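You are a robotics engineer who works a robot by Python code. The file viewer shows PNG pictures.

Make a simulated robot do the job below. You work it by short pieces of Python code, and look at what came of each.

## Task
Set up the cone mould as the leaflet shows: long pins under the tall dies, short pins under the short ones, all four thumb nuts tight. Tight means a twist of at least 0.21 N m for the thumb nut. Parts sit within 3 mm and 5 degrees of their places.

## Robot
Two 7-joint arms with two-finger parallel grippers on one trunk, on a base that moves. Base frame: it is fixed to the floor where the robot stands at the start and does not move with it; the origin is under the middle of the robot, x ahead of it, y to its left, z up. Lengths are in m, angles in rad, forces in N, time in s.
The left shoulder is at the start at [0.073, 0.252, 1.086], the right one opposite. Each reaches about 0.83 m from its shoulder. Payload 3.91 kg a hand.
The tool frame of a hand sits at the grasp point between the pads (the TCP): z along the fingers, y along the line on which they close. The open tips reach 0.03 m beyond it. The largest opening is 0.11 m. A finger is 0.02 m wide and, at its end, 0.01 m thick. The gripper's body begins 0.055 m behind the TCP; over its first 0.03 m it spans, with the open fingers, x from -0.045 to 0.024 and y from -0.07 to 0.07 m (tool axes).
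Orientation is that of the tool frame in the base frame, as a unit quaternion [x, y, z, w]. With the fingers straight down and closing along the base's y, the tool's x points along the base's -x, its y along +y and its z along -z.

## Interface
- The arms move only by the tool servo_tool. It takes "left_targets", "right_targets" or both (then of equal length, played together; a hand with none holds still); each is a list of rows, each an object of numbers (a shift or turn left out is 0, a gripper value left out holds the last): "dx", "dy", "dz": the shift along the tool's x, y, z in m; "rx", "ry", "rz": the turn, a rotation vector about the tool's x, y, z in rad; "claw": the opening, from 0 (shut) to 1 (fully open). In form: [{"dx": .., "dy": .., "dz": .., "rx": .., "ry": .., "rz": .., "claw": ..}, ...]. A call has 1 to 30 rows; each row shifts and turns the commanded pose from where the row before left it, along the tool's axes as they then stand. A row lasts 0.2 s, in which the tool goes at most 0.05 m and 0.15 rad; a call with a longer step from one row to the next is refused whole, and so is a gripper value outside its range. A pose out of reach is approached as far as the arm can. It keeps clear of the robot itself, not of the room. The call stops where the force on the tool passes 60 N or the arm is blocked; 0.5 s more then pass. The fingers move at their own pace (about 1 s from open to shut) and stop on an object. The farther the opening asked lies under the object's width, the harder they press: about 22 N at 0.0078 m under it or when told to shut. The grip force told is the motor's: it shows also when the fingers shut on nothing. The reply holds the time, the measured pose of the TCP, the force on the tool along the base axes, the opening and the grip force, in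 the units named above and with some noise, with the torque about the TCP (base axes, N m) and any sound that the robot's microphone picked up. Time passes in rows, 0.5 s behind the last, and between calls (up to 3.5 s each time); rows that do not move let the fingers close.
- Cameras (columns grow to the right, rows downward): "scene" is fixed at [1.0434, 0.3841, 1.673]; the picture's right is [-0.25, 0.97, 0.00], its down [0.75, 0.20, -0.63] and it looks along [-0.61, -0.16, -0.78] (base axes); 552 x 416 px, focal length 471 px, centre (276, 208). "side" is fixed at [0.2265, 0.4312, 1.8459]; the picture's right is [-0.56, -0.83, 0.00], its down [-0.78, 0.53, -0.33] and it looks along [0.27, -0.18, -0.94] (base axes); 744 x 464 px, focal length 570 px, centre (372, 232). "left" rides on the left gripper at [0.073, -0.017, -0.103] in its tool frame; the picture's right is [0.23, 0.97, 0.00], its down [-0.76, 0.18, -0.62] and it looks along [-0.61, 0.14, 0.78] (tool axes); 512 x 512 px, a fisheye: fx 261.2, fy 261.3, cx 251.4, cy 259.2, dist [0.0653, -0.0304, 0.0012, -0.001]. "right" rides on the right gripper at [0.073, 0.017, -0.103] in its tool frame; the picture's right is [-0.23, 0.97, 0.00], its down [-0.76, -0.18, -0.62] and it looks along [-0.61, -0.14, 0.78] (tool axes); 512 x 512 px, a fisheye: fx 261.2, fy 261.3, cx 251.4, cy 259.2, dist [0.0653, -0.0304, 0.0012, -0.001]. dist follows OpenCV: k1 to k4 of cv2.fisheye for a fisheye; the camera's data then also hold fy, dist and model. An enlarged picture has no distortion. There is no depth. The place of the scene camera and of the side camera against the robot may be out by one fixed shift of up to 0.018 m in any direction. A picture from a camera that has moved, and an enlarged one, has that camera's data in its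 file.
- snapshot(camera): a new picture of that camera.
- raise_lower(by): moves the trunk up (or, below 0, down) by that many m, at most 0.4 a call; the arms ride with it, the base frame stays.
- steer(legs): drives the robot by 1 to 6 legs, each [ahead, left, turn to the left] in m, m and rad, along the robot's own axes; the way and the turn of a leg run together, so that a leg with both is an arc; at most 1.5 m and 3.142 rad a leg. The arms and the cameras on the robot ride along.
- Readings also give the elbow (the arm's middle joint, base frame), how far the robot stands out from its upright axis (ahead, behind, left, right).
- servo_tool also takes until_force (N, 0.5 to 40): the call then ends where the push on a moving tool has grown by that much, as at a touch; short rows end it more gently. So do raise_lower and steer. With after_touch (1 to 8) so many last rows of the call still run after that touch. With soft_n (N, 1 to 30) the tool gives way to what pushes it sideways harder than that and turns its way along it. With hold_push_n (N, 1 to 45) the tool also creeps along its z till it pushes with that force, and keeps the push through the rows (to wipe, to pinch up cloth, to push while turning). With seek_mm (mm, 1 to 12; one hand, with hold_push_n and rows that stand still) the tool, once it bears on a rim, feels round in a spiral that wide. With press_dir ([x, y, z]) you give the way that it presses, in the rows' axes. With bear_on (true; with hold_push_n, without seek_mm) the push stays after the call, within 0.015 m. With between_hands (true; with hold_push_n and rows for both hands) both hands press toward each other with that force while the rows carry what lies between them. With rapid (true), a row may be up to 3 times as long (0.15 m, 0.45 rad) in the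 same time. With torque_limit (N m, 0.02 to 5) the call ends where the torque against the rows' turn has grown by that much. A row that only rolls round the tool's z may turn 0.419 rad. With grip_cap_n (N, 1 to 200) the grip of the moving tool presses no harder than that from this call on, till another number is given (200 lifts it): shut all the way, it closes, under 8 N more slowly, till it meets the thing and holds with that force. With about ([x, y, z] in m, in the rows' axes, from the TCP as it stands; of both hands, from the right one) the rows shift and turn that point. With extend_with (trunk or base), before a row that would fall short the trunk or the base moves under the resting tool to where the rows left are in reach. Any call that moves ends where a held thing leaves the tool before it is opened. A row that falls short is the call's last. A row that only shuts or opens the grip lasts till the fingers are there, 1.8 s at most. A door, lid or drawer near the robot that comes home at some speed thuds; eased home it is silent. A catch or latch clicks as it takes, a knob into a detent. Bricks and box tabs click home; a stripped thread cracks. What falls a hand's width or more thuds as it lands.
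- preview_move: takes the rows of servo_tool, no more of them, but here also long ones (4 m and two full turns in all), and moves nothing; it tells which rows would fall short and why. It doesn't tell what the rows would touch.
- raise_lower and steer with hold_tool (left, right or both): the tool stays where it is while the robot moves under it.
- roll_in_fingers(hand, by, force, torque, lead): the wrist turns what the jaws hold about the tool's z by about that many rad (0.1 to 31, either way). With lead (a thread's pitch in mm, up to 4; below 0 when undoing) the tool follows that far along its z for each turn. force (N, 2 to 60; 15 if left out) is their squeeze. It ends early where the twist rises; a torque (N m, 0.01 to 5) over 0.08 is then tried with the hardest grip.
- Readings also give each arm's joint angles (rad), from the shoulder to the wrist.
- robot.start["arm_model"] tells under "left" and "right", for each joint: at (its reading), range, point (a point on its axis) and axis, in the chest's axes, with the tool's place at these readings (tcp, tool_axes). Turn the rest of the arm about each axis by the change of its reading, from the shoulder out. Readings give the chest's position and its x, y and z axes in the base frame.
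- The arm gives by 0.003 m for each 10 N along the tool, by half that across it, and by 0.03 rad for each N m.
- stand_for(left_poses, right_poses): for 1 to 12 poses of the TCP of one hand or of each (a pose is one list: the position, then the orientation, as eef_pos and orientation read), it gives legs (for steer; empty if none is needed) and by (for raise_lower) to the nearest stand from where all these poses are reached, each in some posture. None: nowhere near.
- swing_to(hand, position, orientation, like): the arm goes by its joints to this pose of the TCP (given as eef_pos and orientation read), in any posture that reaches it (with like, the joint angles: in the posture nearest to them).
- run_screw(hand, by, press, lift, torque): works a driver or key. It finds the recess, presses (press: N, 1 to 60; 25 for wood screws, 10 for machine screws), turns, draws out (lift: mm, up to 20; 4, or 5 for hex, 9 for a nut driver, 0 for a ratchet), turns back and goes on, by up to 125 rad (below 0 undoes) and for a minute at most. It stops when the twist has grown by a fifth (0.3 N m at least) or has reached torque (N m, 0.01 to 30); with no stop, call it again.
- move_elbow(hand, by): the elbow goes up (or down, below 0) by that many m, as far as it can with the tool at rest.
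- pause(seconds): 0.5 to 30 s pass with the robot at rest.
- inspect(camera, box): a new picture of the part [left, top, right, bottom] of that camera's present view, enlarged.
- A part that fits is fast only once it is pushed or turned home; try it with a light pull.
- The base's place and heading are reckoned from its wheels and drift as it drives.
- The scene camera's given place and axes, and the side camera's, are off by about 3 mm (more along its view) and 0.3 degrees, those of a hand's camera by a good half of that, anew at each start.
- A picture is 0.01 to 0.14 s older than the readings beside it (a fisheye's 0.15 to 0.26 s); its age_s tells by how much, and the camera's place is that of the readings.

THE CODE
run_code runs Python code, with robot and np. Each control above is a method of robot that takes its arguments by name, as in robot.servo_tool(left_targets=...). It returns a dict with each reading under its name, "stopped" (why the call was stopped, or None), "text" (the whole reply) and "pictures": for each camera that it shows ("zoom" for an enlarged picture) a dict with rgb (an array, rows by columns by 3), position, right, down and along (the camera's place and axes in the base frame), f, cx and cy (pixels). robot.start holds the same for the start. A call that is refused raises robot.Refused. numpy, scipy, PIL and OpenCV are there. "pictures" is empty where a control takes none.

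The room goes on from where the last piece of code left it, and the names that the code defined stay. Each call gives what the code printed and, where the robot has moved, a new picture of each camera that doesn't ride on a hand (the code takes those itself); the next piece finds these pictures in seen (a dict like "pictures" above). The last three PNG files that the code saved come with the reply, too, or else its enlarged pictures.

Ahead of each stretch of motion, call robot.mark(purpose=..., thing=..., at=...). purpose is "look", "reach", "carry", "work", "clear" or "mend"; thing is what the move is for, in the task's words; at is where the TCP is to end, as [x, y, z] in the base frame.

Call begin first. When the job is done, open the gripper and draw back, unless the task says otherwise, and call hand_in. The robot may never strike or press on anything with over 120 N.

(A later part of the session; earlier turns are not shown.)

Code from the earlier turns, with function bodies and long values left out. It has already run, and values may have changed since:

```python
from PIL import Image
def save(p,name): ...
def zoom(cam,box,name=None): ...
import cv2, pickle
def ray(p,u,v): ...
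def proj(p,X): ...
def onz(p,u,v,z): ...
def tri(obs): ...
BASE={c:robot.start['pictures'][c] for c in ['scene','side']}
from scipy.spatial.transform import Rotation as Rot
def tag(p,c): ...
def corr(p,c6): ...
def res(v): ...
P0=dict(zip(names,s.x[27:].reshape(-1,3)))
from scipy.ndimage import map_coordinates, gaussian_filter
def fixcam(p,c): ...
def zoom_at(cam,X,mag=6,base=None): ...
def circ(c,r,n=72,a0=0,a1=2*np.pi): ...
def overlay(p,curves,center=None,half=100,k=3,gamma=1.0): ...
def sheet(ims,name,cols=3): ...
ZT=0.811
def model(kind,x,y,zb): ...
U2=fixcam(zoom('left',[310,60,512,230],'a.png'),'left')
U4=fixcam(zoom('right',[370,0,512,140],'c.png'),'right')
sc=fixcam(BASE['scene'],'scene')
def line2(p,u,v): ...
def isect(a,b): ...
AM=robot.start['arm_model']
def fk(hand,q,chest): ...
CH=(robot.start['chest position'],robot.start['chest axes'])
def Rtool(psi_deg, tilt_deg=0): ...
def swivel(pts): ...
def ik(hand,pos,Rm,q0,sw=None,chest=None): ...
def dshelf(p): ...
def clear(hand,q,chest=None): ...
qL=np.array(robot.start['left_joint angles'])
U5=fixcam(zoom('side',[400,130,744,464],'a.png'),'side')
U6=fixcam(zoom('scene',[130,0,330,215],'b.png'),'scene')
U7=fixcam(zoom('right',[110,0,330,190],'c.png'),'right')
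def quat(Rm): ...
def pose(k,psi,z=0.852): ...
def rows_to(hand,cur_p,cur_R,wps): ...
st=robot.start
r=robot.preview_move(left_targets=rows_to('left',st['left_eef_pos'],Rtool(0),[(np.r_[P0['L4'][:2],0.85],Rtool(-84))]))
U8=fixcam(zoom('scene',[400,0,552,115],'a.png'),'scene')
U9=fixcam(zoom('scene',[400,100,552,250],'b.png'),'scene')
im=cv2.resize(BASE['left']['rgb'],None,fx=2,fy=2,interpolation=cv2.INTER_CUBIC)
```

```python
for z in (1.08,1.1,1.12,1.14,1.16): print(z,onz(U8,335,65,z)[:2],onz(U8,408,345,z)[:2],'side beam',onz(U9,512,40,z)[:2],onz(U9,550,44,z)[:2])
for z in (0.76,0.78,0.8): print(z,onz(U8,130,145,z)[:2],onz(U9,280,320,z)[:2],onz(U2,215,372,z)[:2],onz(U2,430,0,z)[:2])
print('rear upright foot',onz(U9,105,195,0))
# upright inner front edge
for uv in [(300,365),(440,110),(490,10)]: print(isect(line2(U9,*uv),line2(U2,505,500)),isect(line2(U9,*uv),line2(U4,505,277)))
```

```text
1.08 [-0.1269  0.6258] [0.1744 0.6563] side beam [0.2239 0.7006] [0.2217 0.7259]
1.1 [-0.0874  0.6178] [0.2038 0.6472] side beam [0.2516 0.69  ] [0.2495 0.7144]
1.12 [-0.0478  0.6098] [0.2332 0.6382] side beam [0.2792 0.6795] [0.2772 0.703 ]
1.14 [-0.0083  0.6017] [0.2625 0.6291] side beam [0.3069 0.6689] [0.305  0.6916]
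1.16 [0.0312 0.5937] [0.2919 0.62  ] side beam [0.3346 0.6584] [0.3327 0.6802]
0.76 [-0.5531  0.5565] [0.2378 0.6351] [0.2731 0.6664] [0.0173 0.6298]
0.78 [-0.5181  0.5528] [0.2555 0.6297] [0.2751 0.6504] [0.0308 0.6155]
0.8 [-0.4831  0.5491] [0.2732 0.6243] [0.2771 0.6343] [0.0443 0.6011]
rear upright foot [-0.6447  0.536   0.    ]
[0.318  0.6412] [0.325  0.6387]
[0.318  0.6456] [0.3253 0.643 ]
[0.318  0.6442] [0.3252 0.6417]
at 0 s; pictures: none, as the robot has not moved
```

```python
import time
def rodr(a,t):
    K=np.array([[0,-a[2],a[1]],[a[2],0,-a[0]],[-a[1],a[0],0]]);return np.eye(3)+np.sin(t)*K+(1-np.cos(t))*K@K
AX={h:np.array(AM[h]['axis'])/np.linalg.norm(AM[h]['axis'],axis=1)[:,None] for h in AM}
PT={h:np.array(AM[h]['point']) for h in AM}
def fk2(hand,q,chest):
    m=AM[hand];R_=np.array(chest[1]).T;t=np.array(chest[0],float);pts=np.zeros((7,3));ax=np.zeros((7,3))
    for i in range(7):
        p=PT[hand][i];pts[i]=R_@p+t;ax[i]=R_@AX[hand][i]
        Rm=rodr(AX[hand][i],q[i]-m['at'][i]);t=t+R_@(p-Rm@p);R_=R_@Rm
    return R_@np.array(m['tcp'])+t,R_@np.array(m['tool_axes']).T,pts,ax
def ikf(hand,pos,Rm,q0,chest,sw=None,it=40,lim=True):
    q=np.array(q0,float);rg=np.array(AM[hand]['range'])
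    for n in range(it):
        t,R_,pts,ax=fk2(hand,q,chest)
        e=np.r_[pos-t,0.3*Rot.from_matrix(Rm@R_.T).as_rotvec()]
        J=np.r_[np.cross(ax,t-pts).T,0.3*ax.T]
        if sw is not None:
            s0=swivel(pts);row=np.zeros(7)
            for j in range(4):
                pp=pts.copy();pp[j+1:]+=1e-4*np.cross(ax[j],pts[j+1:]-pts[j]);row[j]=np.radians(swivel(pp)-s0)/1e-4
            e=np.r_[e,0.1*np.radians(sw-s0)];J=np.r_[J,0.1*row[None]]
        if np.linalg.norm(e)<1e-4: break
        dq=J.T@np.linalg.solve(J@J.T+1e-4*np.eye(len(e)),e);dq*=min(1,0.4/np.abs(dq).max())
        q=q+dq
        if lim: q=np.clip(q,rg[:,0],rg[:,1])
    return q,np.linalg.norm(e)
def margin(hand,q):
    rg=np.array(AM[hand]['range']);return np.minimum(q-rg[:,0],rg[:,1]-q)
ca,sa=np.cos(np.radians(5.7)),np.sin(np.radians(5.7))
SHOFF=np.zeros(2)
def dshelf(p):
    x=p[...,0]-0.322-SHOFF[0];y=p[...,1]-0.627-SHOFF[1];u=ca*x+sa*y;v=-sa*x+ca*y
    return np.hypot(np.maximum(u,0),np.maximum(-v,0))
def clear(hand,q,chest):
    t,R_,pts,ax=fk2(hand,q,chest);s=np.linspace(0,1,12)[:,None]
    c1=(dshelf(pts[2]+s*(pts[3]-pts[2]))-0.065).min();c2=dshelf(pts[3])-0.08
    c3=(dshelf(pts[4]+s*(pts[5]-pts[4]))-np.interp(s[:,0],[0,.2,.6,.75,1],[.045,.048,.061,.061,.05])).min();c4=dshelf(pts[5])-0.06
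    box=np.array([[x,y,z] for x in(-.045,.03) for y in np.linspace(-.07,.07,8) for z in(-.055,-.12)]+[[x,y,z] for x in (.05,.10) for y in(-.04,0,.04) for z in(-.09,-.13)])
    c5=dshelf(t+box@R_.T).min()
    return np.round(1000*np.array([c1,c2,c3,c4,c5]))
def chest_at(x,y,hd):
    Rz=Rot.from_euler('z',hd,degrees=True).as_matrix()
    return (Rz@np.array(CH[0])+[x,y,0],(Rz@np.array(CH[1]).T).T)
def best(hand,pos,Rm,chest,q0,sws):
    q=q0;out=[]
    for sw in sws:
        q,e=ikf(hand,pos,Rm,q,chest,sw,lim=False)
        if e<1e-3:
            m=margin(hand,q)[:6].min()
            if m>0.04: out.append((sw,clear(hand,q,chest).min(),round(q[3],2)))
        else: q=q0
    return out
qB=np.array([-0.42,2.38,0.33,1.43,2.23,-0.95,-1.3]);qA=np.array([2.0,0.0,-1.0,1.3,1.9,-1.4,0.3])
t0=time.time()
for stand in [(0.08,0,5.8),(0.10,-0.03,5.8),(0.10,-0.04,0),(0.12,-0.06,5.8),(0.1,-0.05,12)]:
    ch=chest_at(*stand);print('STAND',stand)
    for k,z in [('N2',.845),('N4',.845),('R4',.86),('s4',.85),('T4',.86),('stT5',.94),('T3',.86),('stS0',.92)]:
        print('  L',k,best('left',np.r_[P0[k][:2],z],Rtool(-84),ch,qB,(100,80,60,45,30,20,10)))
    for k,z in [('s1',.85),('s2',.85),('R2',.86),('T3',.86),('S4',.86),('stS5',.92),('s3',.85)]:
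        print('  R',k,[(a,c) for a,b,c in best('right',np.r_[P0[k][:2],z],Rtool(96),ch,qA,(-90,-60,-30))])
print(time.time()-t0)
```

```text
STAND (0.08, 0, 5.8)
  L N2 [(80, np.float64(-50.0), np.float64(1.3)), (60, np.float64(-45.0), np.float64(1.3)), (45, np.float64(-28.0), np.float64(1.3)), (30, np.float64(-6.0), np.float64(1.3)), (20, np.float64(14.0), np.float64(1.3))]
  L N4 [(80, np.float64(59.0), np.float64(0.67)), (60, np.float64(67.0), np.float64(0.67)), (45, np.float64(78.0), np.float64(0.67))]
  L R4 [(80, np.float64(-41.0), np.float64(1.39)), (60, np.float64(-25.0), np.float64(1.39)), (45, np.float64(-3.0), np.float64(1.39)), (30, np.float64(26.0), np.float64(1.39)), (20, np.float64(49.0), np.float64(1.39))]
  L s4 [(80, np.float64(-12.0), np.float64(1.12)), (60, np.float64(1.0), np.float64(1.12)), (45, np.float64(19.0), np.float64(1.12)), (30, np.float64(43.0), np.float64(1.12)), (20, np.float64(62.0), np.float64(1.12))]
  L T4 [(80, np.float64(27.0), np.float64(2.4)), (60, np.float64(63.0), np.float64(2.4))]
  L stT5 [(80, np.float64(-5.0), np.float64(2.42)), (60, np.float64(28.0), np.float64(2.42)), (45, np.float64(73.0), np.float64(2.42))]
  L T3 [(80, np.float64(67.0), np.float64(2.37))]
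  L stS0 []
  R s1 [(-90, np.float64(1.06)), (-60, np.float64(1.06))]
  R s2 []
  R R2 [(-90, np.float64(1.0)), (-60, np.float64(1.0)), (-30, np.float64(1.0))]
  R T3 [(-90, np.float64(1.57)), (-60, np.float64(1.57))]
  R S4 [(-90, np.float64(1.2))]
  R stS5 []
  R s3 [(-90, np.float64(2.09)), (-60, np.float64(2.09)), (-30, np.float64(2.09))]
STAND (0.1, -0.03, 5.8)
  L N2 [(80, np.float64(-37.0), np.float64(1.24)), (60, np.float64(-29.0), np.float64(1.24)), (45, np.float64(-14.0), np.float64(1.24)), (30, np.float64(9.0), np.float64(1.24)), (20, np.float64(27.0), np.float64(1.24))]
  L N4 [(80, np.float64(76.0), np.float64(0.67)), (60, np.float64(84.0), np.float64(0.67)), (45, np.float64(96.0), np.float64(0.67)), (30, np.float64(111.0), np.float64(0.67))]
  L R4 [(80, np.float64(-15.0), np.float64(1.36)), (60, np.float64(-1.0), np.float64(1.36)), (45, np.float64(19.0), np.float64(1.36)), (30, np.float64(46.0), np.float64(1.36)), (20, np.float64(68.0), np.float64(1.36))]
  L s4 [(80, np.float64(11.0), np.float64(1.09)), (60, np.float64(22.0), np.float64(1.09)), (45, np.float64(39.0), np.float64(1.09)), (30, np.float64(62.0), np.float64(1.09)), (20, np.float64(80.0), np.float64(1.09))]
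  L T4 []
  L stT5 []
  L T3 [(80, np.float64(66.0), np.float64(2.45)), (60, np.float64(102.0), np.float64(2.45))]
  L stS0 []
  R s1 [(-90, np.float64(1.12)), (-60, np.float64(1.12))]
  R s2 []
  R R2 [(-90, np.float64(1.01)), (-60, np.float64(1.01)), (-30, np.float64(1.01))]
  R T3 [(-90, np.float64(1.48))]
  R S4 []
  R stS5 []
  R s3 [(-90, np.float64(2.05)), (-60, np.float64(2.05)), (-30, np.float64(2.05))]
STAND (0.1, -0.04, 0)
  L N2 [(100, np.float64(-29.0), np.float64(1.26)), (80, np.float64(-30.0), np.float64(1.26)), (60, np.float64(-21.0), np.float64(1.26)), (45, np.float64(-6.0), np.float64(1.26)), (30, np.float64(16.0), np.float64(1.26)), (20, np.float64(34.0), np.float64(1.26))]
  L N4 [(80, np.float64(70.0), np.float64(0.8)), (60, np.float64(80.0), np.float64(0.8)), (45, np.float64(94.0), np.float64(0.8)), (30, np.float64(113.0), np.float64(0.8)), (20, np.float64(128.0), np.float64(0.8))]
  L R4 [(80, np.float64(-4.0), np.float64(1.39)), (60, np.float64(9.0), np.float64(1.39)), (45, np.float64(29.0), np.float64(1.39)), (30, np.float64(56.0), np.float64(1.39)), (20, np.float64(76.0), np.float64(1.39))]
  L s4 [(80, np.float64(17.0), np.float64(1.15)), (60, np.float64(29.0), np.float64(1.15)), (45, np.float64(46.0), np.float64(1.15)), (30, np.float64(69.0), np.float64(1.15)), (20, np.float64(88.0), np.float64(1.15))]
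  L T4 []
  L stT5 []
  L T3 []
  L stS0 [(80, np.float64(199.0), np.float64(2.21))]
  R s1 [(-90, np.float64(0.88)), (-60, np.float64(0.88))]
  R s2 []
  R R2 [(-90, np.float64(0.71)), (-60, np.float64(0.71))]
  R T3 []
  R S4 []
  R stS5 []
  R s3 [(-90, np.float64(1.94)), (-60, np.float64(1.94)), (-30, np.float64(1.94))]
STAND (0.12, -0.06, 5.8)
  L N2 [(80, np.float64(-21.0), np.float64(1.16)), (60, np.float64(-11.0), np.float64(1.16)), (45, np.float64(2.0), np.float64(1.16)), (30, np.float64(22.0), np.float64(1.16)), (20, np.float64(39.0), np.float64(1.16))]
  L N4 [(80, np.float64(98.0), np.float64(0.64)), (60, np.float64(106.0), np.float64(0.64)), (45, np.float64(116.0), np.float64(0.64)), (30, np.float64(130.0), np.float64(0.64)), (20, np.float64(141.0), np.float64(0.64))]
  L R4 [(80, np.float64(11.0), np.float64(1.31)), (60, np.float64(21.0), np.float64(1.31)), (45, np.float64(39.0), np.float64(1.31)), (30, np.float64(64.0), np.float64(1.31)), (20, np.float64(83.0), np.float64(1.31))]
  L s4 [(80, np.float64(36.0), np.float64(1.05)), (60, np.float64(46.0), np.float64(1.05)), (45, np.float64(61.0), np.float64(1.05)), (30, np.float64(82.0), np.float64(1.05)), (20, np.float64(99.0), np.float64(1.05))]
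  L T4 []
  L stT5 []
  L T3 []
  L stS0 []
  R s1 [(-90, np.float64(1.16)), (-60, np.float64(1.16))]
  R s2 []
  R R2 [(-90, np.float64(0.99)), (-60, np.float64(0.99)), (-30, np.float64(0.99))]
  R T3 []
  R S4 []
  R stS5 []
  R s3 [(-90, np.float64(2.01)), (-60, np.float64(2.01)), (-30, np.float64(2.01))]
STAND (0.1, -0.05, 12)
  L N2 [(80, np.float64(-23.0), np.float64(1.03)), (60, np.float64(-14.0), np.float64(1.03)), (45, np.float64(-1.0), np.float64(1.03)), (30, np.float64(17.0), np.float64(1.03)), (20, np.float64(31.0), np.float64(1.03))]
  L N4 []
  L R4 [(80, np.float64(10.0), np.float64(1.16)), (60, np.float64(21.0), np.float64(1.16)), (45, np.float64(37.0), np.float64(1.16)), (30, np.float64(60.0), np.float64(1.16)), (20, np.float64(77.0), np.float64(1.16))]
  L s4 [(80, np.float64(49.0), np.float64(0.83)), (60, np.float64(58.0), np.float64(0.83)), (45, np.float64(70.0), np.float64(0.83)), (30, np.float64(87.0), np.float64(0.83))]
  L T4 [(80, np.float64(40.0), np.float64(2.38)), (60, np.float64(74.0), np.float64(2.38))]
  L stT5 [(80, np.float64(19.0), np.float64(2.37)), (60, np.float64(53.0), np.float64(2.37)), (45, np.float64(99.0), np.float64(2.37))]
  L T3 [(80, np.float64(70.0), np.float64(2.36)), (60, np.float64(105.0), np.float64(2.36))]
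  L stS0 []
  R s1 [(-90, np.float64(1.25)), (-60, np.float64(1.26))]
  R s2 [(-90, np.float64(0.41)), (-60, np.float64(0.41))]
  R R2 [(-90, np.float64(1.12)), (-60, np.float64(1.12)), (-30, np.float64(1.12))]
  R T3 [(-90, np.float64(1.5)), (-60, np.float64(1.5))]
  R S4 []
  R stS5 []
  R s3 [(-90, np.float64(2.09)), (-60, np.float64(2.09)), (-30, np.float64(2.09))]
3.3899147510528564
at 0 s; pictures: none, as the robot has not moved
```

```python
PC={'barT':np.r_[(P0['T2']+P0['T3'])/2],'barS':np.r_[(P0['S2']+P0['S3'])/2],'B1':(P0['B1a']+P0['B1b'])/2,'B2':(P0['B2a']+P0['B2b'])/2}
PA={**P0,**PC}
def score(hand,k,z,ch,Rm=None):
    if hand=='left': q0=qB;sws=(110,100,90,80,70,60,45,30,20,12);Rm=Rtool(-84) if Rm is None else Rm
    else: q0=qA;sws=(-105,-90,-75,-60,-40);Rm=Rtool(96) if Rm is None else Rm
    q=q0;b=(-999,)
    for sw in sws:
        q,e=ikf(hand,np.r_[PA[k][:2],z],Rm,q,ch,sw,it=15,lim=False)
        if e<1e-3:
            m=margin(hand,q);m[3]=min(m[3],(q[3]-0.4));c=clear(hand,q,ch).min()
            sc_=min(m[:6].min()*300,c)
            if sc_>b[0]: b=(round(float(sc_)),sw)
        else: q=q0
    return b
t0=time.time();out=[]
for x in (0.04,0.06,0.08,0.10):
  for y in (-0.09,-0.06,-0.03,0.0):
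    for hd in (-5,0,5,10):
        ch=chest_at(x,y,hd)
        d={k:score('left',k,z,ch)[0] for k,z in [('N2',.845),('N4',.845),('T4',.86),('stT5',.94),('stS0',.93),('barT',.95)]}
        d.update({'r'+k:score('right',k,z,ch)[0] for k,z in [('T3',.86),('S3',.86),('stT0',.95),('R2',.86)]})
        out.append(((x,y,hd),d))
out.sort(key=lambda a:-min(v for k,v in a[1].items() if k not in('rR2',)))
for o in out[:14]: print(o)
print(time.time()-t0)
```

```text
((0.1, -0.06, 5), {'N2': 38, 'N4': -3, 'T4': 9, 'stT5': 14, 'stS0': 1, 'barT': 18, 'rT3': -8, 'rS3': -10, 'rstT0': 101, 'rR2': 68})
((0.08, -0.03, 0), {'N2': 29, 'N4': 82, 'T4': 5, 'stT5': 7, 'stS0': 4, 'barT': 19, 'rT3': -7, 'rS3': -14, 'rstT0': 103, 'rR2': 25})
((0.1, -0.03, 0), {'N2': 31, 'N4': 83, 'T4': -15, 'stT5': -13, 'stS0': 6, 'barT': 0, 'rT3': -9, 'rS3': -12, 'rstT0': 100, 'rR2': 51})
((0.06, -0.03, 0), {'N2': 28, 'N4': -1, 'T4': 26, 'stT5': 27, 'stS0': 1, 'barT': 40, 'rT3': -6, 'rS3': -17, 'rstT0': 105, 'rR2': -999})
((0.1, 0.0, 0), {'N2': 20, 'N4': 66, 'T4': -14, 'stT5': -17, 'stS0': -23, 'barT': 8, 'rT3': 18, 'rS3': 19, 'rstT0': 126, 'rR2': 86})
((0.08, 0.0, 0), {'N2': 18, 'N4': 64, 'T4': 6, 'stT5': 3, 'stS0': -24, 'barT': 27, 'rT3': 22, 'rS3': 18, 'rstT0': 130, 'rR2': 68})
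((0.06, 0.0, 0), {'N2': 17, 'N4': 68, 'T4': 27, 'stT5': 23, 'stS0': -26, 'barT': 47, 'rT3': 24, 'rS3': 16, 'rstT0': 132, 'rR2': 40})
((0.04, 0.0, -5), {'N2': 20, 'N4': 77, 'T4': 24, 'stT5': 22, 'stS0': 7, 'barT': 43, 'rT3': -8, 'rS3': -27, 'rstT0': 103, 'rR2': -999})
((0.1, -0.03, 5), {'N2': 27, 'N4': 73, 'T4': 7, 'stT5': 8, 'stS0': -27, 'barT': 23, 'rT3': 20, 'rS3': 22, 'rstT0': 127, 'rR2': 103})
((0.04, 0.0, 0), {'N2': 16, 'N4': -2, 'T4': 47, 'stT5': 40, 'stS0': -30, 'barT': 67, 'rT3': 24, 'rS3': 12, 'rstT0': 133, 'rR2': -999})
((0.08, -0.03, 5), {'N2': 26, 'N4': 10, 'T4': 28, 'stT5': 28, 'stS0': -30, 'barT': 43, 'rT3': 23, 'rS3': 22, 'rstT0': 131, 'rR2': 88})
((0.06, 0.0, -5), {'N2': -41, 'N4': 83, 'T4': 4, 'stT5': 2, 'stS0': 9, 'barT': 23, 'rT3': -7, 'rS3': -20, 'rstT0': 103, 'rR2': -999})
((0.08, 0.0, -5), {'N2': -41, 'N4': 85, 'T4': -16, 'stT5': -18, 'stS0': 10, 'barT': 4, 'rT3': -8, 'rS3': -16, 'rstT0': 102, 'rR2': -2})
((0.1, 0.0, -5), {'N2': -41, 'N4': 80, 'T4': -36, 'stT5': -38, 'stS0': 10, 'barT': -15, 'rT3': -9, 'rS3': -14, 'rstT0': 100, 'rR2': 32})
43.88105487823486
at 0 s; pictures: none, as the robot has not moved
```

```python
t0=time.time();out=[]
for x in (0.08,0.095,0.11):
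  for y in (-0.04,-0.02,0.0):
    for hd in (4,7,10):
        ch=chest_at(x,y,hd)
        d={k:score('left',k,z,ch)[0] for k,z in [('N4',.845),('R4',.87),('T4',.86),('stT5',.94),('barT',.91),('barS',.9),('B2',.85)]}
        d.update({'r'+k:score('right',k,z,ch)[0] for k,z in [('T3',.92),('S3',.9),('s2',.85)]})
        out.append(((x,y,hd),d))
out.sort(key=lambda a:-min(v for k,v in a[1].items() if k not in('rs2',)))
for o in out[:16]: print(o)
print(time.time()-t0)
```

```text
((0.08, -0.02, 4), {'N4': 59, 'R4': 52, 'T4': 23, 'stT5': 22, 'barT': 36, 'barS': 57, 'B2': 34, 'rT3': 27, 'rS3': 26, 'rs2': -999})
((0.08, 0.0, 4), {'N4': 59, 'R4': 44, 'T4': 25, 'stT5': 21, 'barT': 41, 'barS': 39, 'B2': 25, 'rT3': 45, 'rS3': 46, 'rs2': -999})
((0.095, -0.02, 7), {'N4': 47, 'R4': 41, 'T4': 22, 'stT5': 20, 'barT': 35, 'barS': 40, 'B2': 18, 'rT3': 42, 'rS3': 46, 'rs2': -999})
((0.11, -0.04, 10), {'N4': 25, 'R4': 54, 'T4': 20, 'stT5': 22, 'barT': 29, 'barS': 41, 'B2': 11, 'rT3': 38, 'rS3': 45, 'rs2': 38})
((0.095, -0.04, 7), {'N4': 10, 'R4': 55, 'T4': 22, 'stT5': 23, 'barT': 30, 'barS': 58, 'B2': 27, 'rT3': 24, 'rS3': 26, 'rs2': -999})
((0.095, 0.0, 7), {'N4': 55, 'R4': 33, 'T4': 23, 'stT5': 19, 'barT': 30, 'barS': 26, 'B2': 10, 'rT3': 59, 'rS3': 65, 'rs2': 30})
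((0.095, -0.02, 4), {'N4': 69, 'R4': 54, 'T4': 8, 'stT5': 7, 'barT': 20, 'barS': 61, 'B2': 47, 'rT3': 24, 'rS3': 26, 'rs2': -999})
((0.11, -0.04, 7), {'N4': 60, 'R4': 54, 'T4': 7, 'stT5': 8, 'barT': 15, 'barS': 63, 'B2': 40, 'rT3': 20, 'rS3': 25, 'rs2': -999})
((0.11, -0.02, 10), {'N4': 42, 'R4': 39, 'T4': 21, 'stT5': 19, 'barT': 34, 'barS': 27, 'B2': 6, 'rT3': 55, 'rS3': 64, 'rs2': 79})
((0.095, -0.04, 4), {'N4': 63, 'R4': 56, 'T4': 8, 'stT5': 10, 'barT': 16, 'barS': 77, 'B2': 50, 'rT3': 6, 'rS3': 5, 'rs2': -999})
((0.095, 0.0, 4), {'N4': 62, 'R4': 46, 'T4': 9, 'stT5': 5, 'barT': 26, 'barS': 42, 'B2': 37, 'rT3': 42, 'rS3': 45, 'rs2': -999})
((0.11, -0.02, 7), {'N4': 65, 'R4': 43, 'T4': 7, 'stT5': 5, 'barT': 20, 'barS': 44, 'B2': 31, 'rT3': 38, 'rS3': 44, 'rs2': 32})
((0.11, 0.0, 7), {'N4': 49, 'R4': 35, 'T4': 8, 'stT5': 4, 'barT': 26, 'barS': 29, 'B2': 22, 'rT3': 55, 'rS3': 63, 'rs2': 70})
((0.08, -0.02, 7), {'N4': 1, 'R4': 43, 'T4': 37, 'stT5': 36, 'barT': 46, 'barS': 37, 'B2': 8, 'rT3': 45, 'rS3': 47, 'rs2': -999})
((0.08, 0.0, 7), {'N4': 39, 'R4': 30, 'T4': 39, 'stT5': 29, 'barT': 29, 'barS': 21, 'B2': -1, 'rT3': 63, 'rS3': 66, 'rs2': -999})
((0.11, 0.0, 10), {'N4': 44, 'R4': 24, 'T4': 22, 'stT5': 17, 'barT': 13, 'barS': 8, 'B2': -3, 'rT3': 72, 'rS3': 82, 'rs2': 105})
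17.23539638519287
at 0 s; pictures: none, as the robot has not moved
```

```python
def prev(hand,seq,stand):
    Rz=Rot.from_euler('z',-stand[2],degrees=True).as_matrix()
    wps=[(Rz@(np.r_[PA[k][:2],z]-[stand[0],stand[1],0]),Rz@Rm) for k,z,Rm in seq]
    rows=rows_to(hand,st[hand+'_eef_pos'],Rtool(0),wps)
    r=robot.preview_move(**{hand+'_targets':rows});print(hand,[s[0] for s in seq],'\n   ',r['text'])
S1_=(0.095,-0.02,6.5)
RL=Rtool(-84);RR=Rtool(96)
prev('left',[('L4',.92,RL),('L4',.85,RL),('L4',.94,RL),('T4',.94,RL),('T4',.86,RL),('T4',.94,RL),('s4',.92,RL),('s4',.85,RL),('S4',.93,RL),('S4',.86,RL),('R4',.92,RL),('R4',.86,RL),('T4',.99,RL),('T4',.88,RL)],S1_)
prev('left',[('B1',.92,RL),('B1',.85,RL),('barT',.97,RL),('barT',.91,RL),('B2',.92,RL),('B2',.85,RL),('barS',.95,RL),('barS',.89,RL),('N4',.92,RL),('N4',.845,RL),('stT5',.96,RL),('stT5',.92,RL),('N3',.845,RL),('stS5',.94,RL),('stS5',.90,RL)],S1_)
prev('right',[('L3',.92,RR),('L3',.85,RR),('T3',.94,RR),('T3',.86,RR),('L1',.85,RR),('s1',.9,RR),('s1',.85,RR),('S3',.93,RR),('S3',.86,RR),('s3',.85,RR),('T3',.99,RR),('R2',.86,RR),('N1',.85,RR),('stT0',.96,RR),('stT0',.92,RR),('s2',.9,RR),('s2',.85,RR)],S1_)
```

```text
left ['L4', 'L4', 'L4', 'T4', 'T4', 'T4', 's4', 's4', 'S4', 'S4', 'R4', 'R4', 'T4', 'T4'] 
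    every row is in reach
left ['B1', 'B1', 'barT', 'barT', 'B2', 'B2', 'barS', 'barS', 'N4', 'N4', 'stT5', 'stT5', 'N3', 'stS5', 'stS5'] 
    every row is in reach
right ['L3', 'L3', 'T3', 'T3', 'L1', 's1', 's1', 'S3', 'S3', 's3', 'T3', 'R2', 'N1', 'stT0', 'stT0', 's2', 's2'] 
    right hand would fall short: row 3, 8, 11, 16, 17 (row 3: the arm would meet the robot's body; short by 0.011 m and 0.0 rad; no clear posture reaches the last pose from here; it does with the base 0.1 m ahead and 0.0 to the left; it does with the tool turned by [0.0, -0.524, 0.0] rad about the base axes; with extend_with the robot looks for a place from which the rows are in reach)
at 0 s; pictures: scene, side
```

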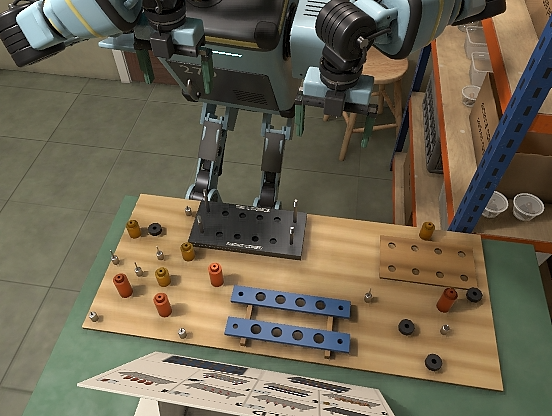

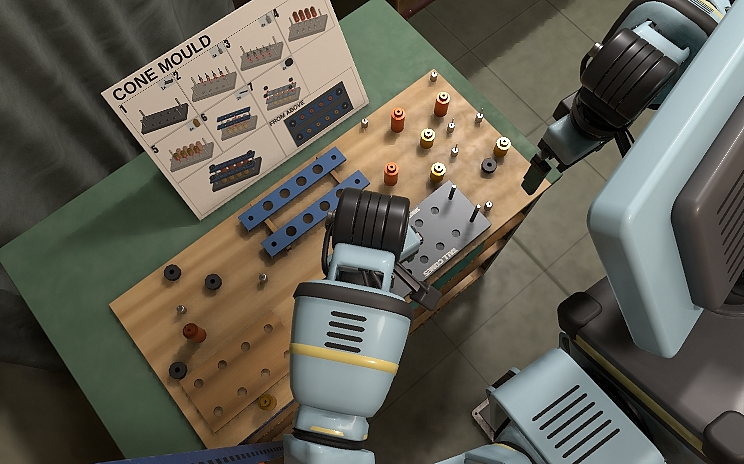

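```python
def prev2(seqL,seqR,stand):
    Rz=Rot.from_euler('z',-stand[2],degrees=True).as_matrix();kw={}
    n=max(len(seqL),len(seqR))
    for hand,seq in(('left',seqL),('right',seqR)):
        seq=seq+[seq[-1]]*(n-len(seq))
        wps=[(Rz@(np.r_[PA[k][:2],z]-[stand[0],stand[1],0]),Rz@Rm) for k,z,Rm in seq]
        kw[hand+'_targets']=rows_to(hand,st[hand+'_eef_pos'],Rtool(0),wps)
    print(robot.preview_move(**kw)['text'])
seqR=[('L3',.92,RR),('L3',.85,RR),('T3',.94,RR),('T3',.86,RR),('L1',.85,RR),('s1',.9,RR),('s1',.85,RR),('S3',.93,RR),('S3',.86,RR),('s3',.85,RR),('T3',.99,RR),('R2',.86,RR),('N1',.85,RR),('stT0',.96,RR),('stT0',.92,RR)]
prev2([('L4',.92,RL)],seqR,S1_)
for stand in [S1_,(0.1,-0.015,7.5),(0.11,-0.02,9)]:
  print(stand)
  for psi,tl in [(96,0),(96,10),(96,-10),(40,10),(40,-10)]:
    print(psi,tl,Rtool(psi,tl)[:,2],end=' ');prev2([('L4',.92,RL)],[('L3',.92,RR),('s2',.9,Rtool(psi,tl)),('s2',.85,Rtool(psi,tl))],stand)
```

```text
right hand would fall short: row 3, 8, 11 (row 3: the arm would meet the robot's body; short by 0.011 m and 0.0 rad; another posture of the arm reaches the last pose; with extend_with the robot looks for a place from which the rows are in reach)
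(0.095, -0.02, 6.5)
96 0 [ 0.  0. -1.] right hand would fall short: row 2, 3 (row 2: the arm would meet the robot's body; short by 0.014 m and 0.0 rad; no clear posture reaches the last pose from here; it does with the base 0.1 m ahead and 0.0 to the left; it does with the tool turned by [0.0, -0.524, 0.0] rad about the base axes; with extend_with the robot looks for a place from which the rows are in reach)
96 10 [ 0.0182 -0.1727 -0.9848] right hand would fall short: row 2, 3 (row 2: the arm would meet the robot's body; short by 0.034 m and 0.035 rad; no clear posture reaches the last pose from here; it does with the base 0.1 m ahead and 0.0 to the left; it does with the tool turned by [0.0, -0.524, 0.087] rad about the base axes; with extend_with the robot looks for a place from which the rows are in reach)
96 -10 [-0.0182  0.1727 -0.9848] every row is in reach
40 10 [-0.133  -0.1116 -0.9848] right hand would fall short: row 2, 3 (row 2: the arm would meet the robot's body; short by 0.044 m and 0.227 rad; no clear posture reaches the last pose from here; it does with the base 0.1 m ahead and 0.0 to the left; it does with the tool turned by [0.297, -0.436, 0.0] rad about the base axes; with extend_with the robot looks for a place from which the rows are in reach)
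40 -10 [ 0.133   0.1116 -0.9848] every row is in reach
(0.1, -0.015, 7.5)
96 0 [ 0.  0. -1.] right hand would fall short: row 3 (row 3: the arm would meet the robot's body; short by 0.019 m and 0.0 rad; the last pose is in reach with the trunk moved by -0.05 m; with extend_with the robot looks for a place from which the rows are in reach)
96 10 [ 0.0182 -0.1727 -0.9848] right hand would fall short: row 2, 3 (row 2: the arm would meet the robot's body; short by 0.022 m and 0.017 rad; no clear posture reaches the last pose from here; it does with the base 0.1 m ahead and 0.0 to the left; it does with the tool turned by [-0.017, -0.524, 0.087] rad about the base axes; with extend_with the robot looks for a place from which the rows are in reach)
96 -10 [-0.0182  0.1727 -0.9848] every row is in reach
40 10 [-0.133  -0.1116 -0.9848] right hand would fall short: row 2, 3 (row 2: the arm would meet the robot's body; short by 0.031 m and 0.157 rad; no clear posture reaches the last pose from here; it does with the base 0.1 m ahead and 0.0 to the left; it does with the tool turned by [0.279, -0.436, 0.0] rad about the base axes; with extend_with the robot looks for a place from which the rows are in reach)
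40 -10 [ 0.133   0.1116 -0.9848] every row is in reach
(0.11, -0.02, 9)
96 0 [ 0.  0. -1.] every row is in reach
96 10 [ 0.0182 -0.1727 -0.9848] right hand would fall short: row 2, 3 (row 2: the arm would meet the robot's body; short by 0.011 m and 0.017 rad; no clear posture reaches the last pose from here; it does with the base 0.1 m ahead and 0.0 to the left; it does with the tool turned by [0.175, -0.192, 0.035] rad about the base axes; with extend_with the robot looks for a place from which the rows are in reach)
96 -10 [-0.0182  0.1727 -0.9848] every row is in reach
40 10 [-0.133  -0.1116 -0.9848] right hand would fall short: row 2, 3 (row 2: the arm would meet the robot's body; short by 0.021 m and 0.105 rad; no clear posture reaches the last pose from here; it does with the base 0.1 m ahead and 0.0 to the left; it does with the tool turned by [0.506, -0.122, -0.07] rad about the base axes; with extend_with the robot looks for a place from which the rows are in reach)
40 -10 [ 0.133   0.1116 -0.9848] every row is in reach
at 0 s; pictures: scene, side
```

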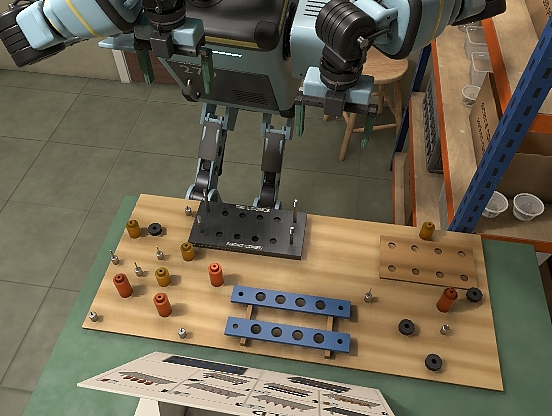

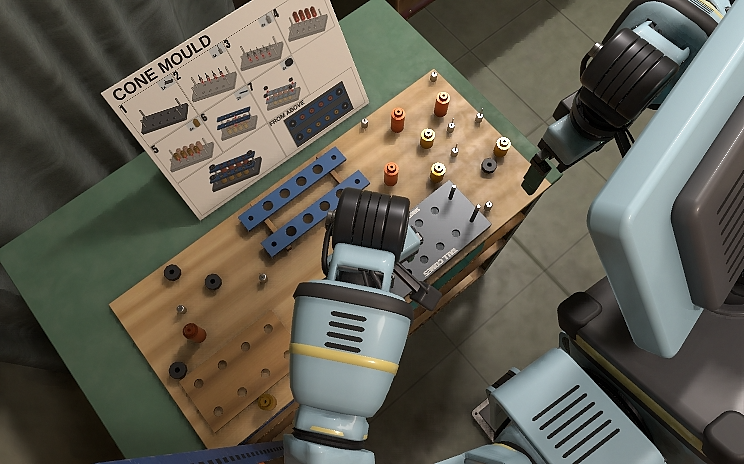

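```python
import re
def prev3(seqL,seqR,stand):
    Rz=Rot.from_euler('z',-stand[2],degrees=True).as_matrix();kw={}
    n=max(len(seqL),len(seqR))
    for hand,seq in(('left',seqL),('right',seqR)):
        seq=seq+[seq[-1]]*(n-len(seq))
        wps=[(Rz@(np.r_[PA[k][:2],z]-[stand[0],stand[1],0]),Rz@Rm) for k,z,Rm in seq]
        kw[hand+'_targets']=rows_to(hand,st[hand+'_eef_pos'],Rtool(0),wps)
    t=robot.preview_move(**kw)['text']
    if 'every row' in t: return 'ok'
    return ' | '.join(re.findall(r'(\w+ hand would fall short: .*?short by [\d.]+ m)',t)).replace('hand would fall short','')
seqR=[('L3',.92,RR),('T3',.94,RR),('T3',.86,RR),('s1',.85,RR),('S3',.93,RR),('S3',.86,RR),('T3',.97,RR),('s2',.9,RR),('s2',.85,RR)]
seqL=[('L4',.92,RL),('T4',.94,RL),('T4',.86,RL),('B2',.92,RL),('B2',.85,RL),('barT',.96,RL),('barT',.91,RL),('barS',.89,RL),('N4',.9,RL),('N4',.845,RL),('stT5',.95,RL),('stT5',.92,RL)]
t0=time.time()
for stand in [(0.10,0.0,6.5),(0.11,0.0,8),(0.11,-0.02,9),(0.11,-0.01,9),(0.12,-0.02,10),(0.125,-0.03,12),(0.10,0.01,6),(0.135,-0.04,14)]:
    print(stand,'R:',prev3([('L4',.92,RL)],seqR,stand),'  L:',prev3(seqL,[('L1',.92,RR)],stand))
print(time.time()-t0)
```

```text
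(0.1, 0.0, 6.5) R: ok   L: ok
(0.11, 0.0, 8) R: ok   L: ok
(0.11, -0.02, 9) R: right : row 7 (row 7: the arm would meet the robot's body; short by 0.01 m   L: ok
(0.11, -0.01, 9) R: ok   L: ok
(0.12, -0.02, 10) R: ok   L: ok
(0.125, -0.03, 12) R: ok   L: ok
(0.1, 0.01, 6) R: ok   L: ok
(0.135, -0.04, 14) R: ok   L: ok
12.646219253540039
at 0 s; pictures: scene, side
```

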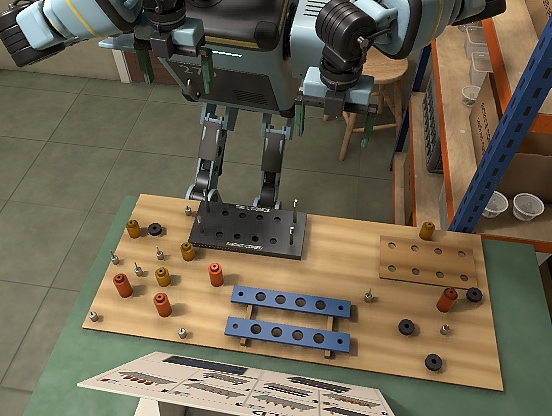

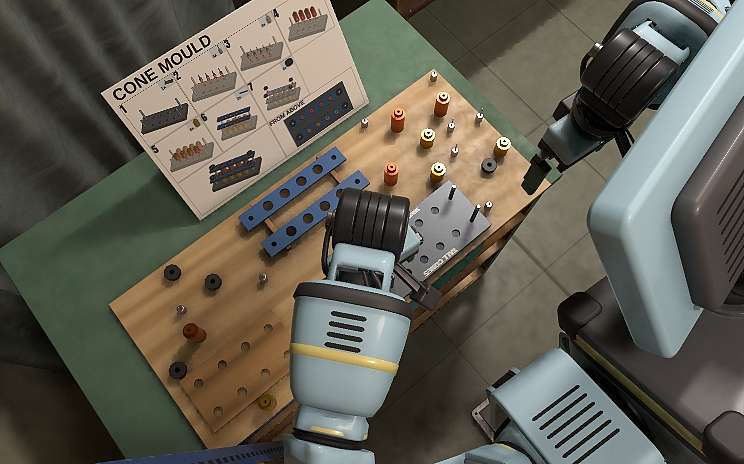

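```python
S1_=(0.122,-0.022,11)
print('R:',prev3([('L4',.92,RL)],seqR,S1_),'  L:',prev3(seqL,[('L1',.92,RR)],S1_))
t,R_,pts,_=fk2('left',qL,CH)
q=qL
for sw in (74,65,55,45,40,35):
    q,e=ikf('left',t,R_,q,CH,sw,lim=False);print(sw,np.round(q,2),fk2('left',q,CH)[2][3],clear('left',q,chest_at(*S1_)))
ch=chest_at(*S1_)
def simpath(hand,q,ch,wps,step=0.01,verbose=True):
    rg=np.array(AM[hand]['range'])
    for nm,p,Rm in wps:
        t,R_,_,_=fk2(hand,q,ch);rv=Rot.from_matrix(Rm@R_.T).as_rotvec();n=int(max(np.linalg.norm(p-t)/step,np.linalg.norm(rv)/0.05))+1;cm=np.full(5,999.)
        for i in range(1,n+1):
            q,e=ikf(hand,t+(p-t)*i/n,Rot.from_rotvec(rv*i/n).as_matrix()@R_,q,ch,it=30)
            cm=np.minimum(cm,clear(hand,q,ch))
        if verbose: print(nm,np.round(q,2),'sw',round(swivel(fk2(hand,q,ch)[2])),'err',round(e*1000,1),cm)
    return q
def W(k,z,Rm): return (k,np.r_[PA[k][:2],z],Rm)
for sw in (74,48):
    q,_=ikf('left',t,R_,qL,CH,sw,lim=False);print('start sw',sw)
    simpath('left',q,ch,[W('L4',.92,RL),W('L4',.85,RL),W('T4',.95,RL),W('T4',.86,RL),W('s4',.92,RL),W('s4',.85,RL),W('S4',.95,RL),W('R4',.92,RL),W('R4',.86,RL),W('T4',.97,RL),W('Y4',.92,Rtool(-115,-15)),W('Y4',.86,Rtool(-115,-15)),W('S4',.88,Rtool(-84,-15))])
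print(Rtool(-115,-15))
```

```text
R: ok   L: ok
74 [ 0.22  2.12  0.73  2.05  2.2  -1.62  0.78] [0.154  0.5254 1.2612] [ 24.   9.  87. 220. 205.]
65 [ 0.36  2.23  0.53  2.05  2.27 -1.51  0.7 ] [0.1375 0.5069 1.2931] [ 44.  29. 101. 220. 205.]
55 [ 0.45  2.36  0.36  2.05  2.37 -1.4   0.59] [0.1224 0.4803 1.3257] [ 71.  56. 121. 220. 205.]
45 [ 0.51  2.49  0.23  2.05  2.48 -1.3   0.47] [0.1111 0.448  1.3546] [105.  90. 145. 220. 205.]
40 [ 0.52  2.56  0.17  2.05  2.54 -1.25  0.41] [0.107  0.43   1.3674] [123. 108. 158. 220. 205.]
35 [ 0.53  2.63  0.11  2.05  2.6  -1.21  0.34] [0.104  0.411  1.3788] [142. 127. 172. 220. 205.]
start sw 74
L4 [-0.41  2.14  0.78  1.73  1.86 -1.29 -1.09] sw 67 err 0.1 [ 13.  -2.  61. 215. 168.]
L4 [-0.54  2.16  0.75  1.73  1.79 -1.14 -1.07] sw 63 err 0.0 [ 20.   5.  64. 228. 196.]
T4 [-0.25  2.35  0.94  2.46  1.91 -1.17 -0.23] sw 62 err 0.0 [ 19.   4.  70. 229. 194.]
T4 [-0.46  2.43  0.8   2.47  1.56 -1.01 -0.06] sw 59 err 0.0 [ 69.  54. 174. 348. 305.]
s4 [-0.54  2.2   0.75  1.14  2.01 -1.34 -1.63] sw 62 err 0.0 [  5. -10.  27. 186. 161.]
s4 [-0.68  2.2   0.75  1.13  2.01 -1.2  -1.63] sw 58 err 0.0 [ 27.  12.  36. 202. 188.]
S4 [-0.26  2.45  0.88  2.25  1.96 -1.13 -0.39] sw 58 err 0.0 [ 16.   1.  37. 196. 179.]
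R4 [-0.36  2.02  0.67  1.4   1.9  -1.35 -1.54] sw 68 err 0.0 [ -3. -18.  -6. 147. 132.]
R4 [-0.49  2.03  0.65  1.39  1.89 -1.21 -1.54] sw 63 err 0.1 [  0. -15.  -6. 148. 134.]
T4 [-0.15  2.37  0.91  2.44  2.   -1.16 -0.28] sw 60 err 0.0 [ -9. -24.  -4. 144. 128.]
Y4 [-0.02  1.39  0.74  1.85  1.72 -1.9  -1.97] sw 104 err 0.0 [-31. -46. -37.   2.   0.]
Y4 [-0.07  1.36  0.63  1.85  1.65 -1.75 -2.02] sw 98 err 0.0 [-26. -41. -37.   2.   0.]
S4 [-0.37  2.36  0.7   2.27  1.87 -0.78 -0.51] sw 57 err 0.0 [-31. -46. -29.   8.   1.]
start sw 48
L4 [-0.25  2.27  0.51  1.73  2.02 -1.14 -1.16] sw 55 err 0.0 [ 42.  27.  80. 215. 168.]
L4 [-0.4   2.29  0.49  1.73  1.95 -0.98 -1.13] sw 51 err 0.0 [ 42.  27.  81. 228. 196.]
T4 [-0.03  2.52  0.69  2.46  2.03 -0.94 -0.34] sw 47 err 0.0 [ 44.  29.  89. 229. 194.]
T4 [-0.32  2.57  0.63  2.47  1.61 -0.83 -0.07] sw 48 err 0.1 [112.  97. 204. 348. 305.]
s4 [-0.47  2.25  0.58  1.14  2.12 -1.28 -1.67] sw 55 err 0.0 [ 21.   6.  37. 186. 161.]
s4 [-0.61  2.25  0.59  1.13  2.13 -1.14 -1.67] sw 51 err 0.0 [ 36.  21.  44. 202. 188.]
S4 [-0.12  2.56  0.7   2.25  2.07 -0.97 -0.48] sw 47 err 0.0 [ 29.  14.  48. 196. 179.]
R4 [-0.26  2.1   0.46  1.4   2.02 -1.25 -1.58] sw 59 err 0.0 [ 10.  -5.   2. 147. 132.]
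R4 [-0.4   2.11  0.46  1.39  2.01 -1.12 -1.58] sw 55 err 0.0 [ 10.  -5.   2. 148. 134.]
T4 [ 0.01  2.49  0.73  2.44  2.1  -1.   -0.38] sw 49 err 0.0 [  5. -10.   5. 144. 128.]
Y4 [ 0.26  1.31  0.56  1.85  1.65 -2.01 -1.96] sw 111 err 0.1 [-31. -46. -36.   2.   0.]
Y4 [ 0.21  1.24  0.48  1.85  1.54 -1.9  -2.02] sw 109 err 0.0 [-20. -35. -35.   2.   0.]
S4 [ 1.22  0.71 -0.59  2.27  1.35 -1.94 -0.47] sw 129 err 0.0 [-23. -38. -27.   8.   1.]
[[ 0.4082  0.9063 -0.1094]
 [ 0.8754 -0.4226 -0.2346]
 [-0.2588  0.     -0.9659]]
at 0 s; pictures: scene, side
```

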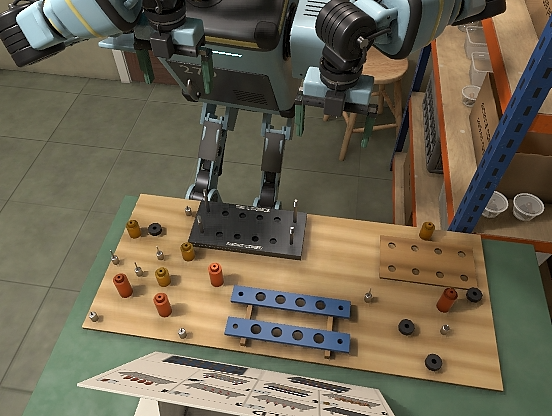

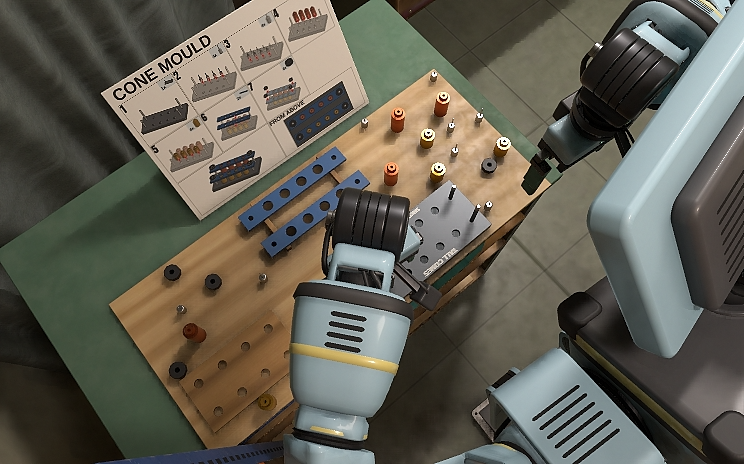

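```python
LOG=[]
def show(r,keys=None):
    LOG.append(r);print(r['text'])
robot.mark(purpose='reach',thing='long pins',at=[0.444,0.373,1.105])
r=robot.move_elbow(hand='left',by=0.085);show(r)
r=robot.steer(legs=[[0.120,-0.030,0.192]]);show(r)
```

```text
time_s: 1.2
left_eef_pos: [0.3879, 0.3257, 1.1038]
left_orientation: [-0.002, 1.0, 0.0, 0.0]
left_contact_force: [-0.4, 0.4, 0.7]
left_torque: [0.01, -0.01, 0.01]
left_gripper_width: 0.1098
left_finger_force: 0.0
left_joint angles: [0.489, 2.442, 0.274, 2.049, 2.435, -1.332, 0.518]
left_elbow: [0.1128, 0.4608, 1.3444]
right_eef_pos: [0.3641, 0.022, 1.1476]
right_orientation: [0.0, 1.0, 0.0, 0.0]
right_contact_force: [-0.3, -1.1, 0.2]
right_torque: [0.01, 0.02, 0.0]
right_gripper_width: 0.1098
right_finger_force: 0.1
right_joint angles: [2.405, 0.077, -1.094, 1.676, 1.955, -2.011, 1.758]
right_elbow: [0.3885, -0.2526, 1.1995]
trunk travel left (down, up): [-0.35, 0.164]
robot x, y, heading: [-0.0017, -0.0016, 0.005]
stands out: [0.455, 0.306, 0.538, 0.322]
chest position: [0.056, -0.0003, 1.0967]
chest axes: [[0.8596, 0.0002, -0.5109], [0.0, 1.0, 0.0005], [0.5109, -0.0004, 0.8596]]
time_s: 3.1
left_eef_pos: [0.4413, 0.3763, 1.1048]
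left_orientation: [-0.097, 0.995, -0.001, 0.0]
left_contact_force: [-0.2, -0.6, -0.1]
left_torque: [0.05, -0.02, -0.02]
left_gripper_width: 0.1098
left_finger_force: 0.0
left_joint angles: [0.489, 2.44, 0.276, 2.049, 2.431, -1.333, 0.52]
left_elbow: [0.1516, 0.4569, 1.343]
right_eef_pos: [0.4767, 0.0739, 1.1473]
right_orientation: [-0.096, 0.995, 0.0, 0.001]
right_contact_force: [0.0, 1.0, 0.0]
right_torque: [0.02, 0.0, -0.02]
right_gripper_width: 0.1098
right_finger_force: 0.0
right_joint angles: [2.405, 0.077, -1.094, 1.676, 1.955, -2.009, 1.758]
right_elbow: [0.5544, -0.193, 1.1985]
trunk travel left (down, up): [-0.35, 0.164]
robot x, y, heading: [0.1205, -0.0197, 0.195]
stands out: [0.454, 0.306, 0.54, 0.322]
chest position: [0.1801, -0.007, 1.0964]
chest axes: [[0.8439, 0.1642, -0.5107], [-0.1911, 0.9816, -0.0001], [0.5013, 0.0976, 0.8598]]
at 3 s; pictures: scene, side
```

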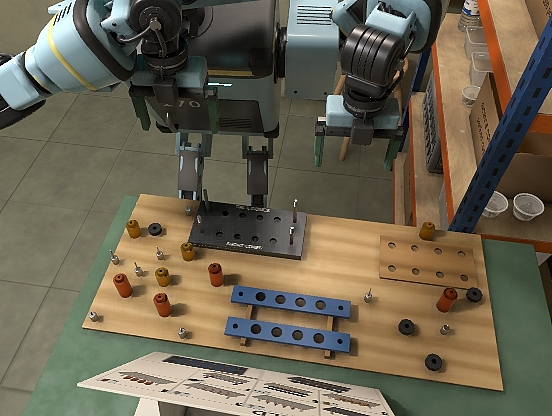

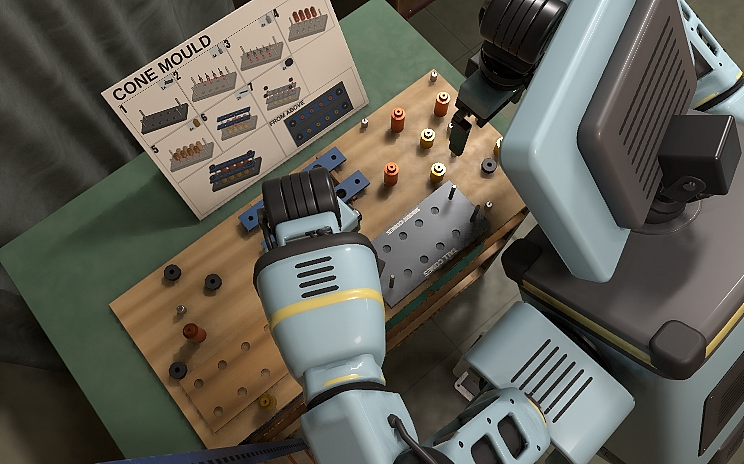

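```python
from scipy.optimize import minimize
def gradimg(p,sig=1.2):
    if 'g' not in p:
        im=np.log(p['rgb'].astype(float)+12)
        p['g']=(np.stack([gaussian_filter(im[...,c],sig,order=(0,1)) for c in range(3)],-1),np.stack([gaussian_filter(im[...,c],sig,order=(1,0)) for c in range(3)],-1))
    return p['g']
def samp(im,uv):
    sh=uv.shape[:-1];m=uv.reshape(-1,2).astype(np.float32);n=len(m);pad=(-n)%1000
    m=np.r_[m,np.zeros((pad,2),np.float32)].reshape(-1,1000,2)
    o=cv2.remap(im.astype(np.float32) if im.dtype!=np.float32 else im,m,None,cv2.INTER_LINEAR,borderMode=cv2.BORDER_CONSTANT).reshape(-1,im.shape[-1])[:n]
    return o.reshape(*sh,-1)
def escore(p,uv,nr,pol=0):
    gx,gy=gradimg(p)
    if gx.dtype!=np.float32: p['g']=(gx.astype(np.float32),gy.astype(np.float32));gx,gy=p['g']
    d=samp(gx,uv)*nr[...,0:1]+samp(gy,uv)*nr[...,1:2]
    if pol: v=np.maximum(pol*d.mean(-1),0)
    else: v=np.sqrt((d**2).mean(-1))
    return np.sqrt(v+1e-3).mean(-1)
def contour(p,c,r,n=64):
    t=np.linspace(0,2*np.pi,n,endpoint=False);e=np.stack([np.cos(t),np.sin(t),0*t],1)
    uv=proj(p,np.array(c)+r*e);tg=np.roll(uv,-1,0)-np.roll(uv,1,0);nr=np.c_[tg[:,1],-tg[:,0]];nr/=np.linalg.norm(nr,axis=1)[:,None]
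    if ((uv-uv.mean(0))*nr).sum()<0: nr=-nr
    return uv,nr
def fitcirc(p,c,r,search=0.004,pol=0):
    c=np.array(c,float);uv,nr=contour(p,c,r);c0=proj(p,c)[0]
    ppm=p['f']/np.dot(c-p['position'],p['along']);s=max(3,search*ppm);g=np.arange(-s,s+.1,max(0.8,s/20))
    G=np.stack(np.meshgrid(g,g),-1).reshape(-1,2)
    sc_=escore(p,uv[None]+G[:,None],nr[None],pol);b=G[sc_.argmax()]
    f=lambda v:-escore(p,c0+(uv-c0)*v[2]+v[:2],nr,pol)+20*max(0,abs(v[2]-1)-0.08)
    o=minimize(f,np.r_[b,1],method='Nelder-Mead',options=dict(initial_simplex=np.r_[b,1]+np.r_[np.zeros((1,3)),np.diag([.8,.8,.03])],xatol=.02,fatol=1e-5))
    return c0+o.x[:2],o.x[2]*r,-o.fun,-o.fun/np.median(sc_)
FEAT={}
for k in ['T1','T2','T3','T4','S1','S2','S3','S4']: FEAT[k]=(0.0077,0)
for k in ['Y1','Y2','Y3','Y4','R1','R2','R3','R4']: FEAT[k]=(0.0027,1)
for k in ['N1','N2','N3','N4']: FEAT[k]=(0.0044,1)
for k in ['B1a','B1b','B2a','B2b']: FEAT[k]=(0.005,0)
for k in ['W11','W12','W13','W14','W21','W22','W23','W24']: FEAT[k]=(0.0076,0)
for k in ['stT0','stS0','stT5','stS5']: FEAT[k]=(0.0032,0)
def snap(cam):
    r=robot.snapshot(camera=cam);p=r['pictures'][cam];p['cam']=cam;return p,r
def hzoom(cam,base,X,w=86):
    u,v=proj(base,X)[0];u=int(round(min(max(u,w/2),512-w/2)));v=int(round(min(max(v,w/2),512-w/2)))
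    p=robot.inspect(camera=cam,box=[u-w//2,v-w//2,u+w//2,v+w//2])['pictures']['zoom'];p['cam']=cam;return p
pl,r=snap('left');pr,_=snap('right');print(r['text']);print(r.keys())
sheet([pl['rgb'],pr['rgb']],'a.png',2)
save(hzoom('right',pr,P0['S2']),'b.png');save(hzoom('right',pr,P0['L3']),'c.png')
```

```text
taken
dict_keys(['stopped', 'text', 'taken', 'pictures'])
at 3 s; pictures: a.png, b.png, c.png
```

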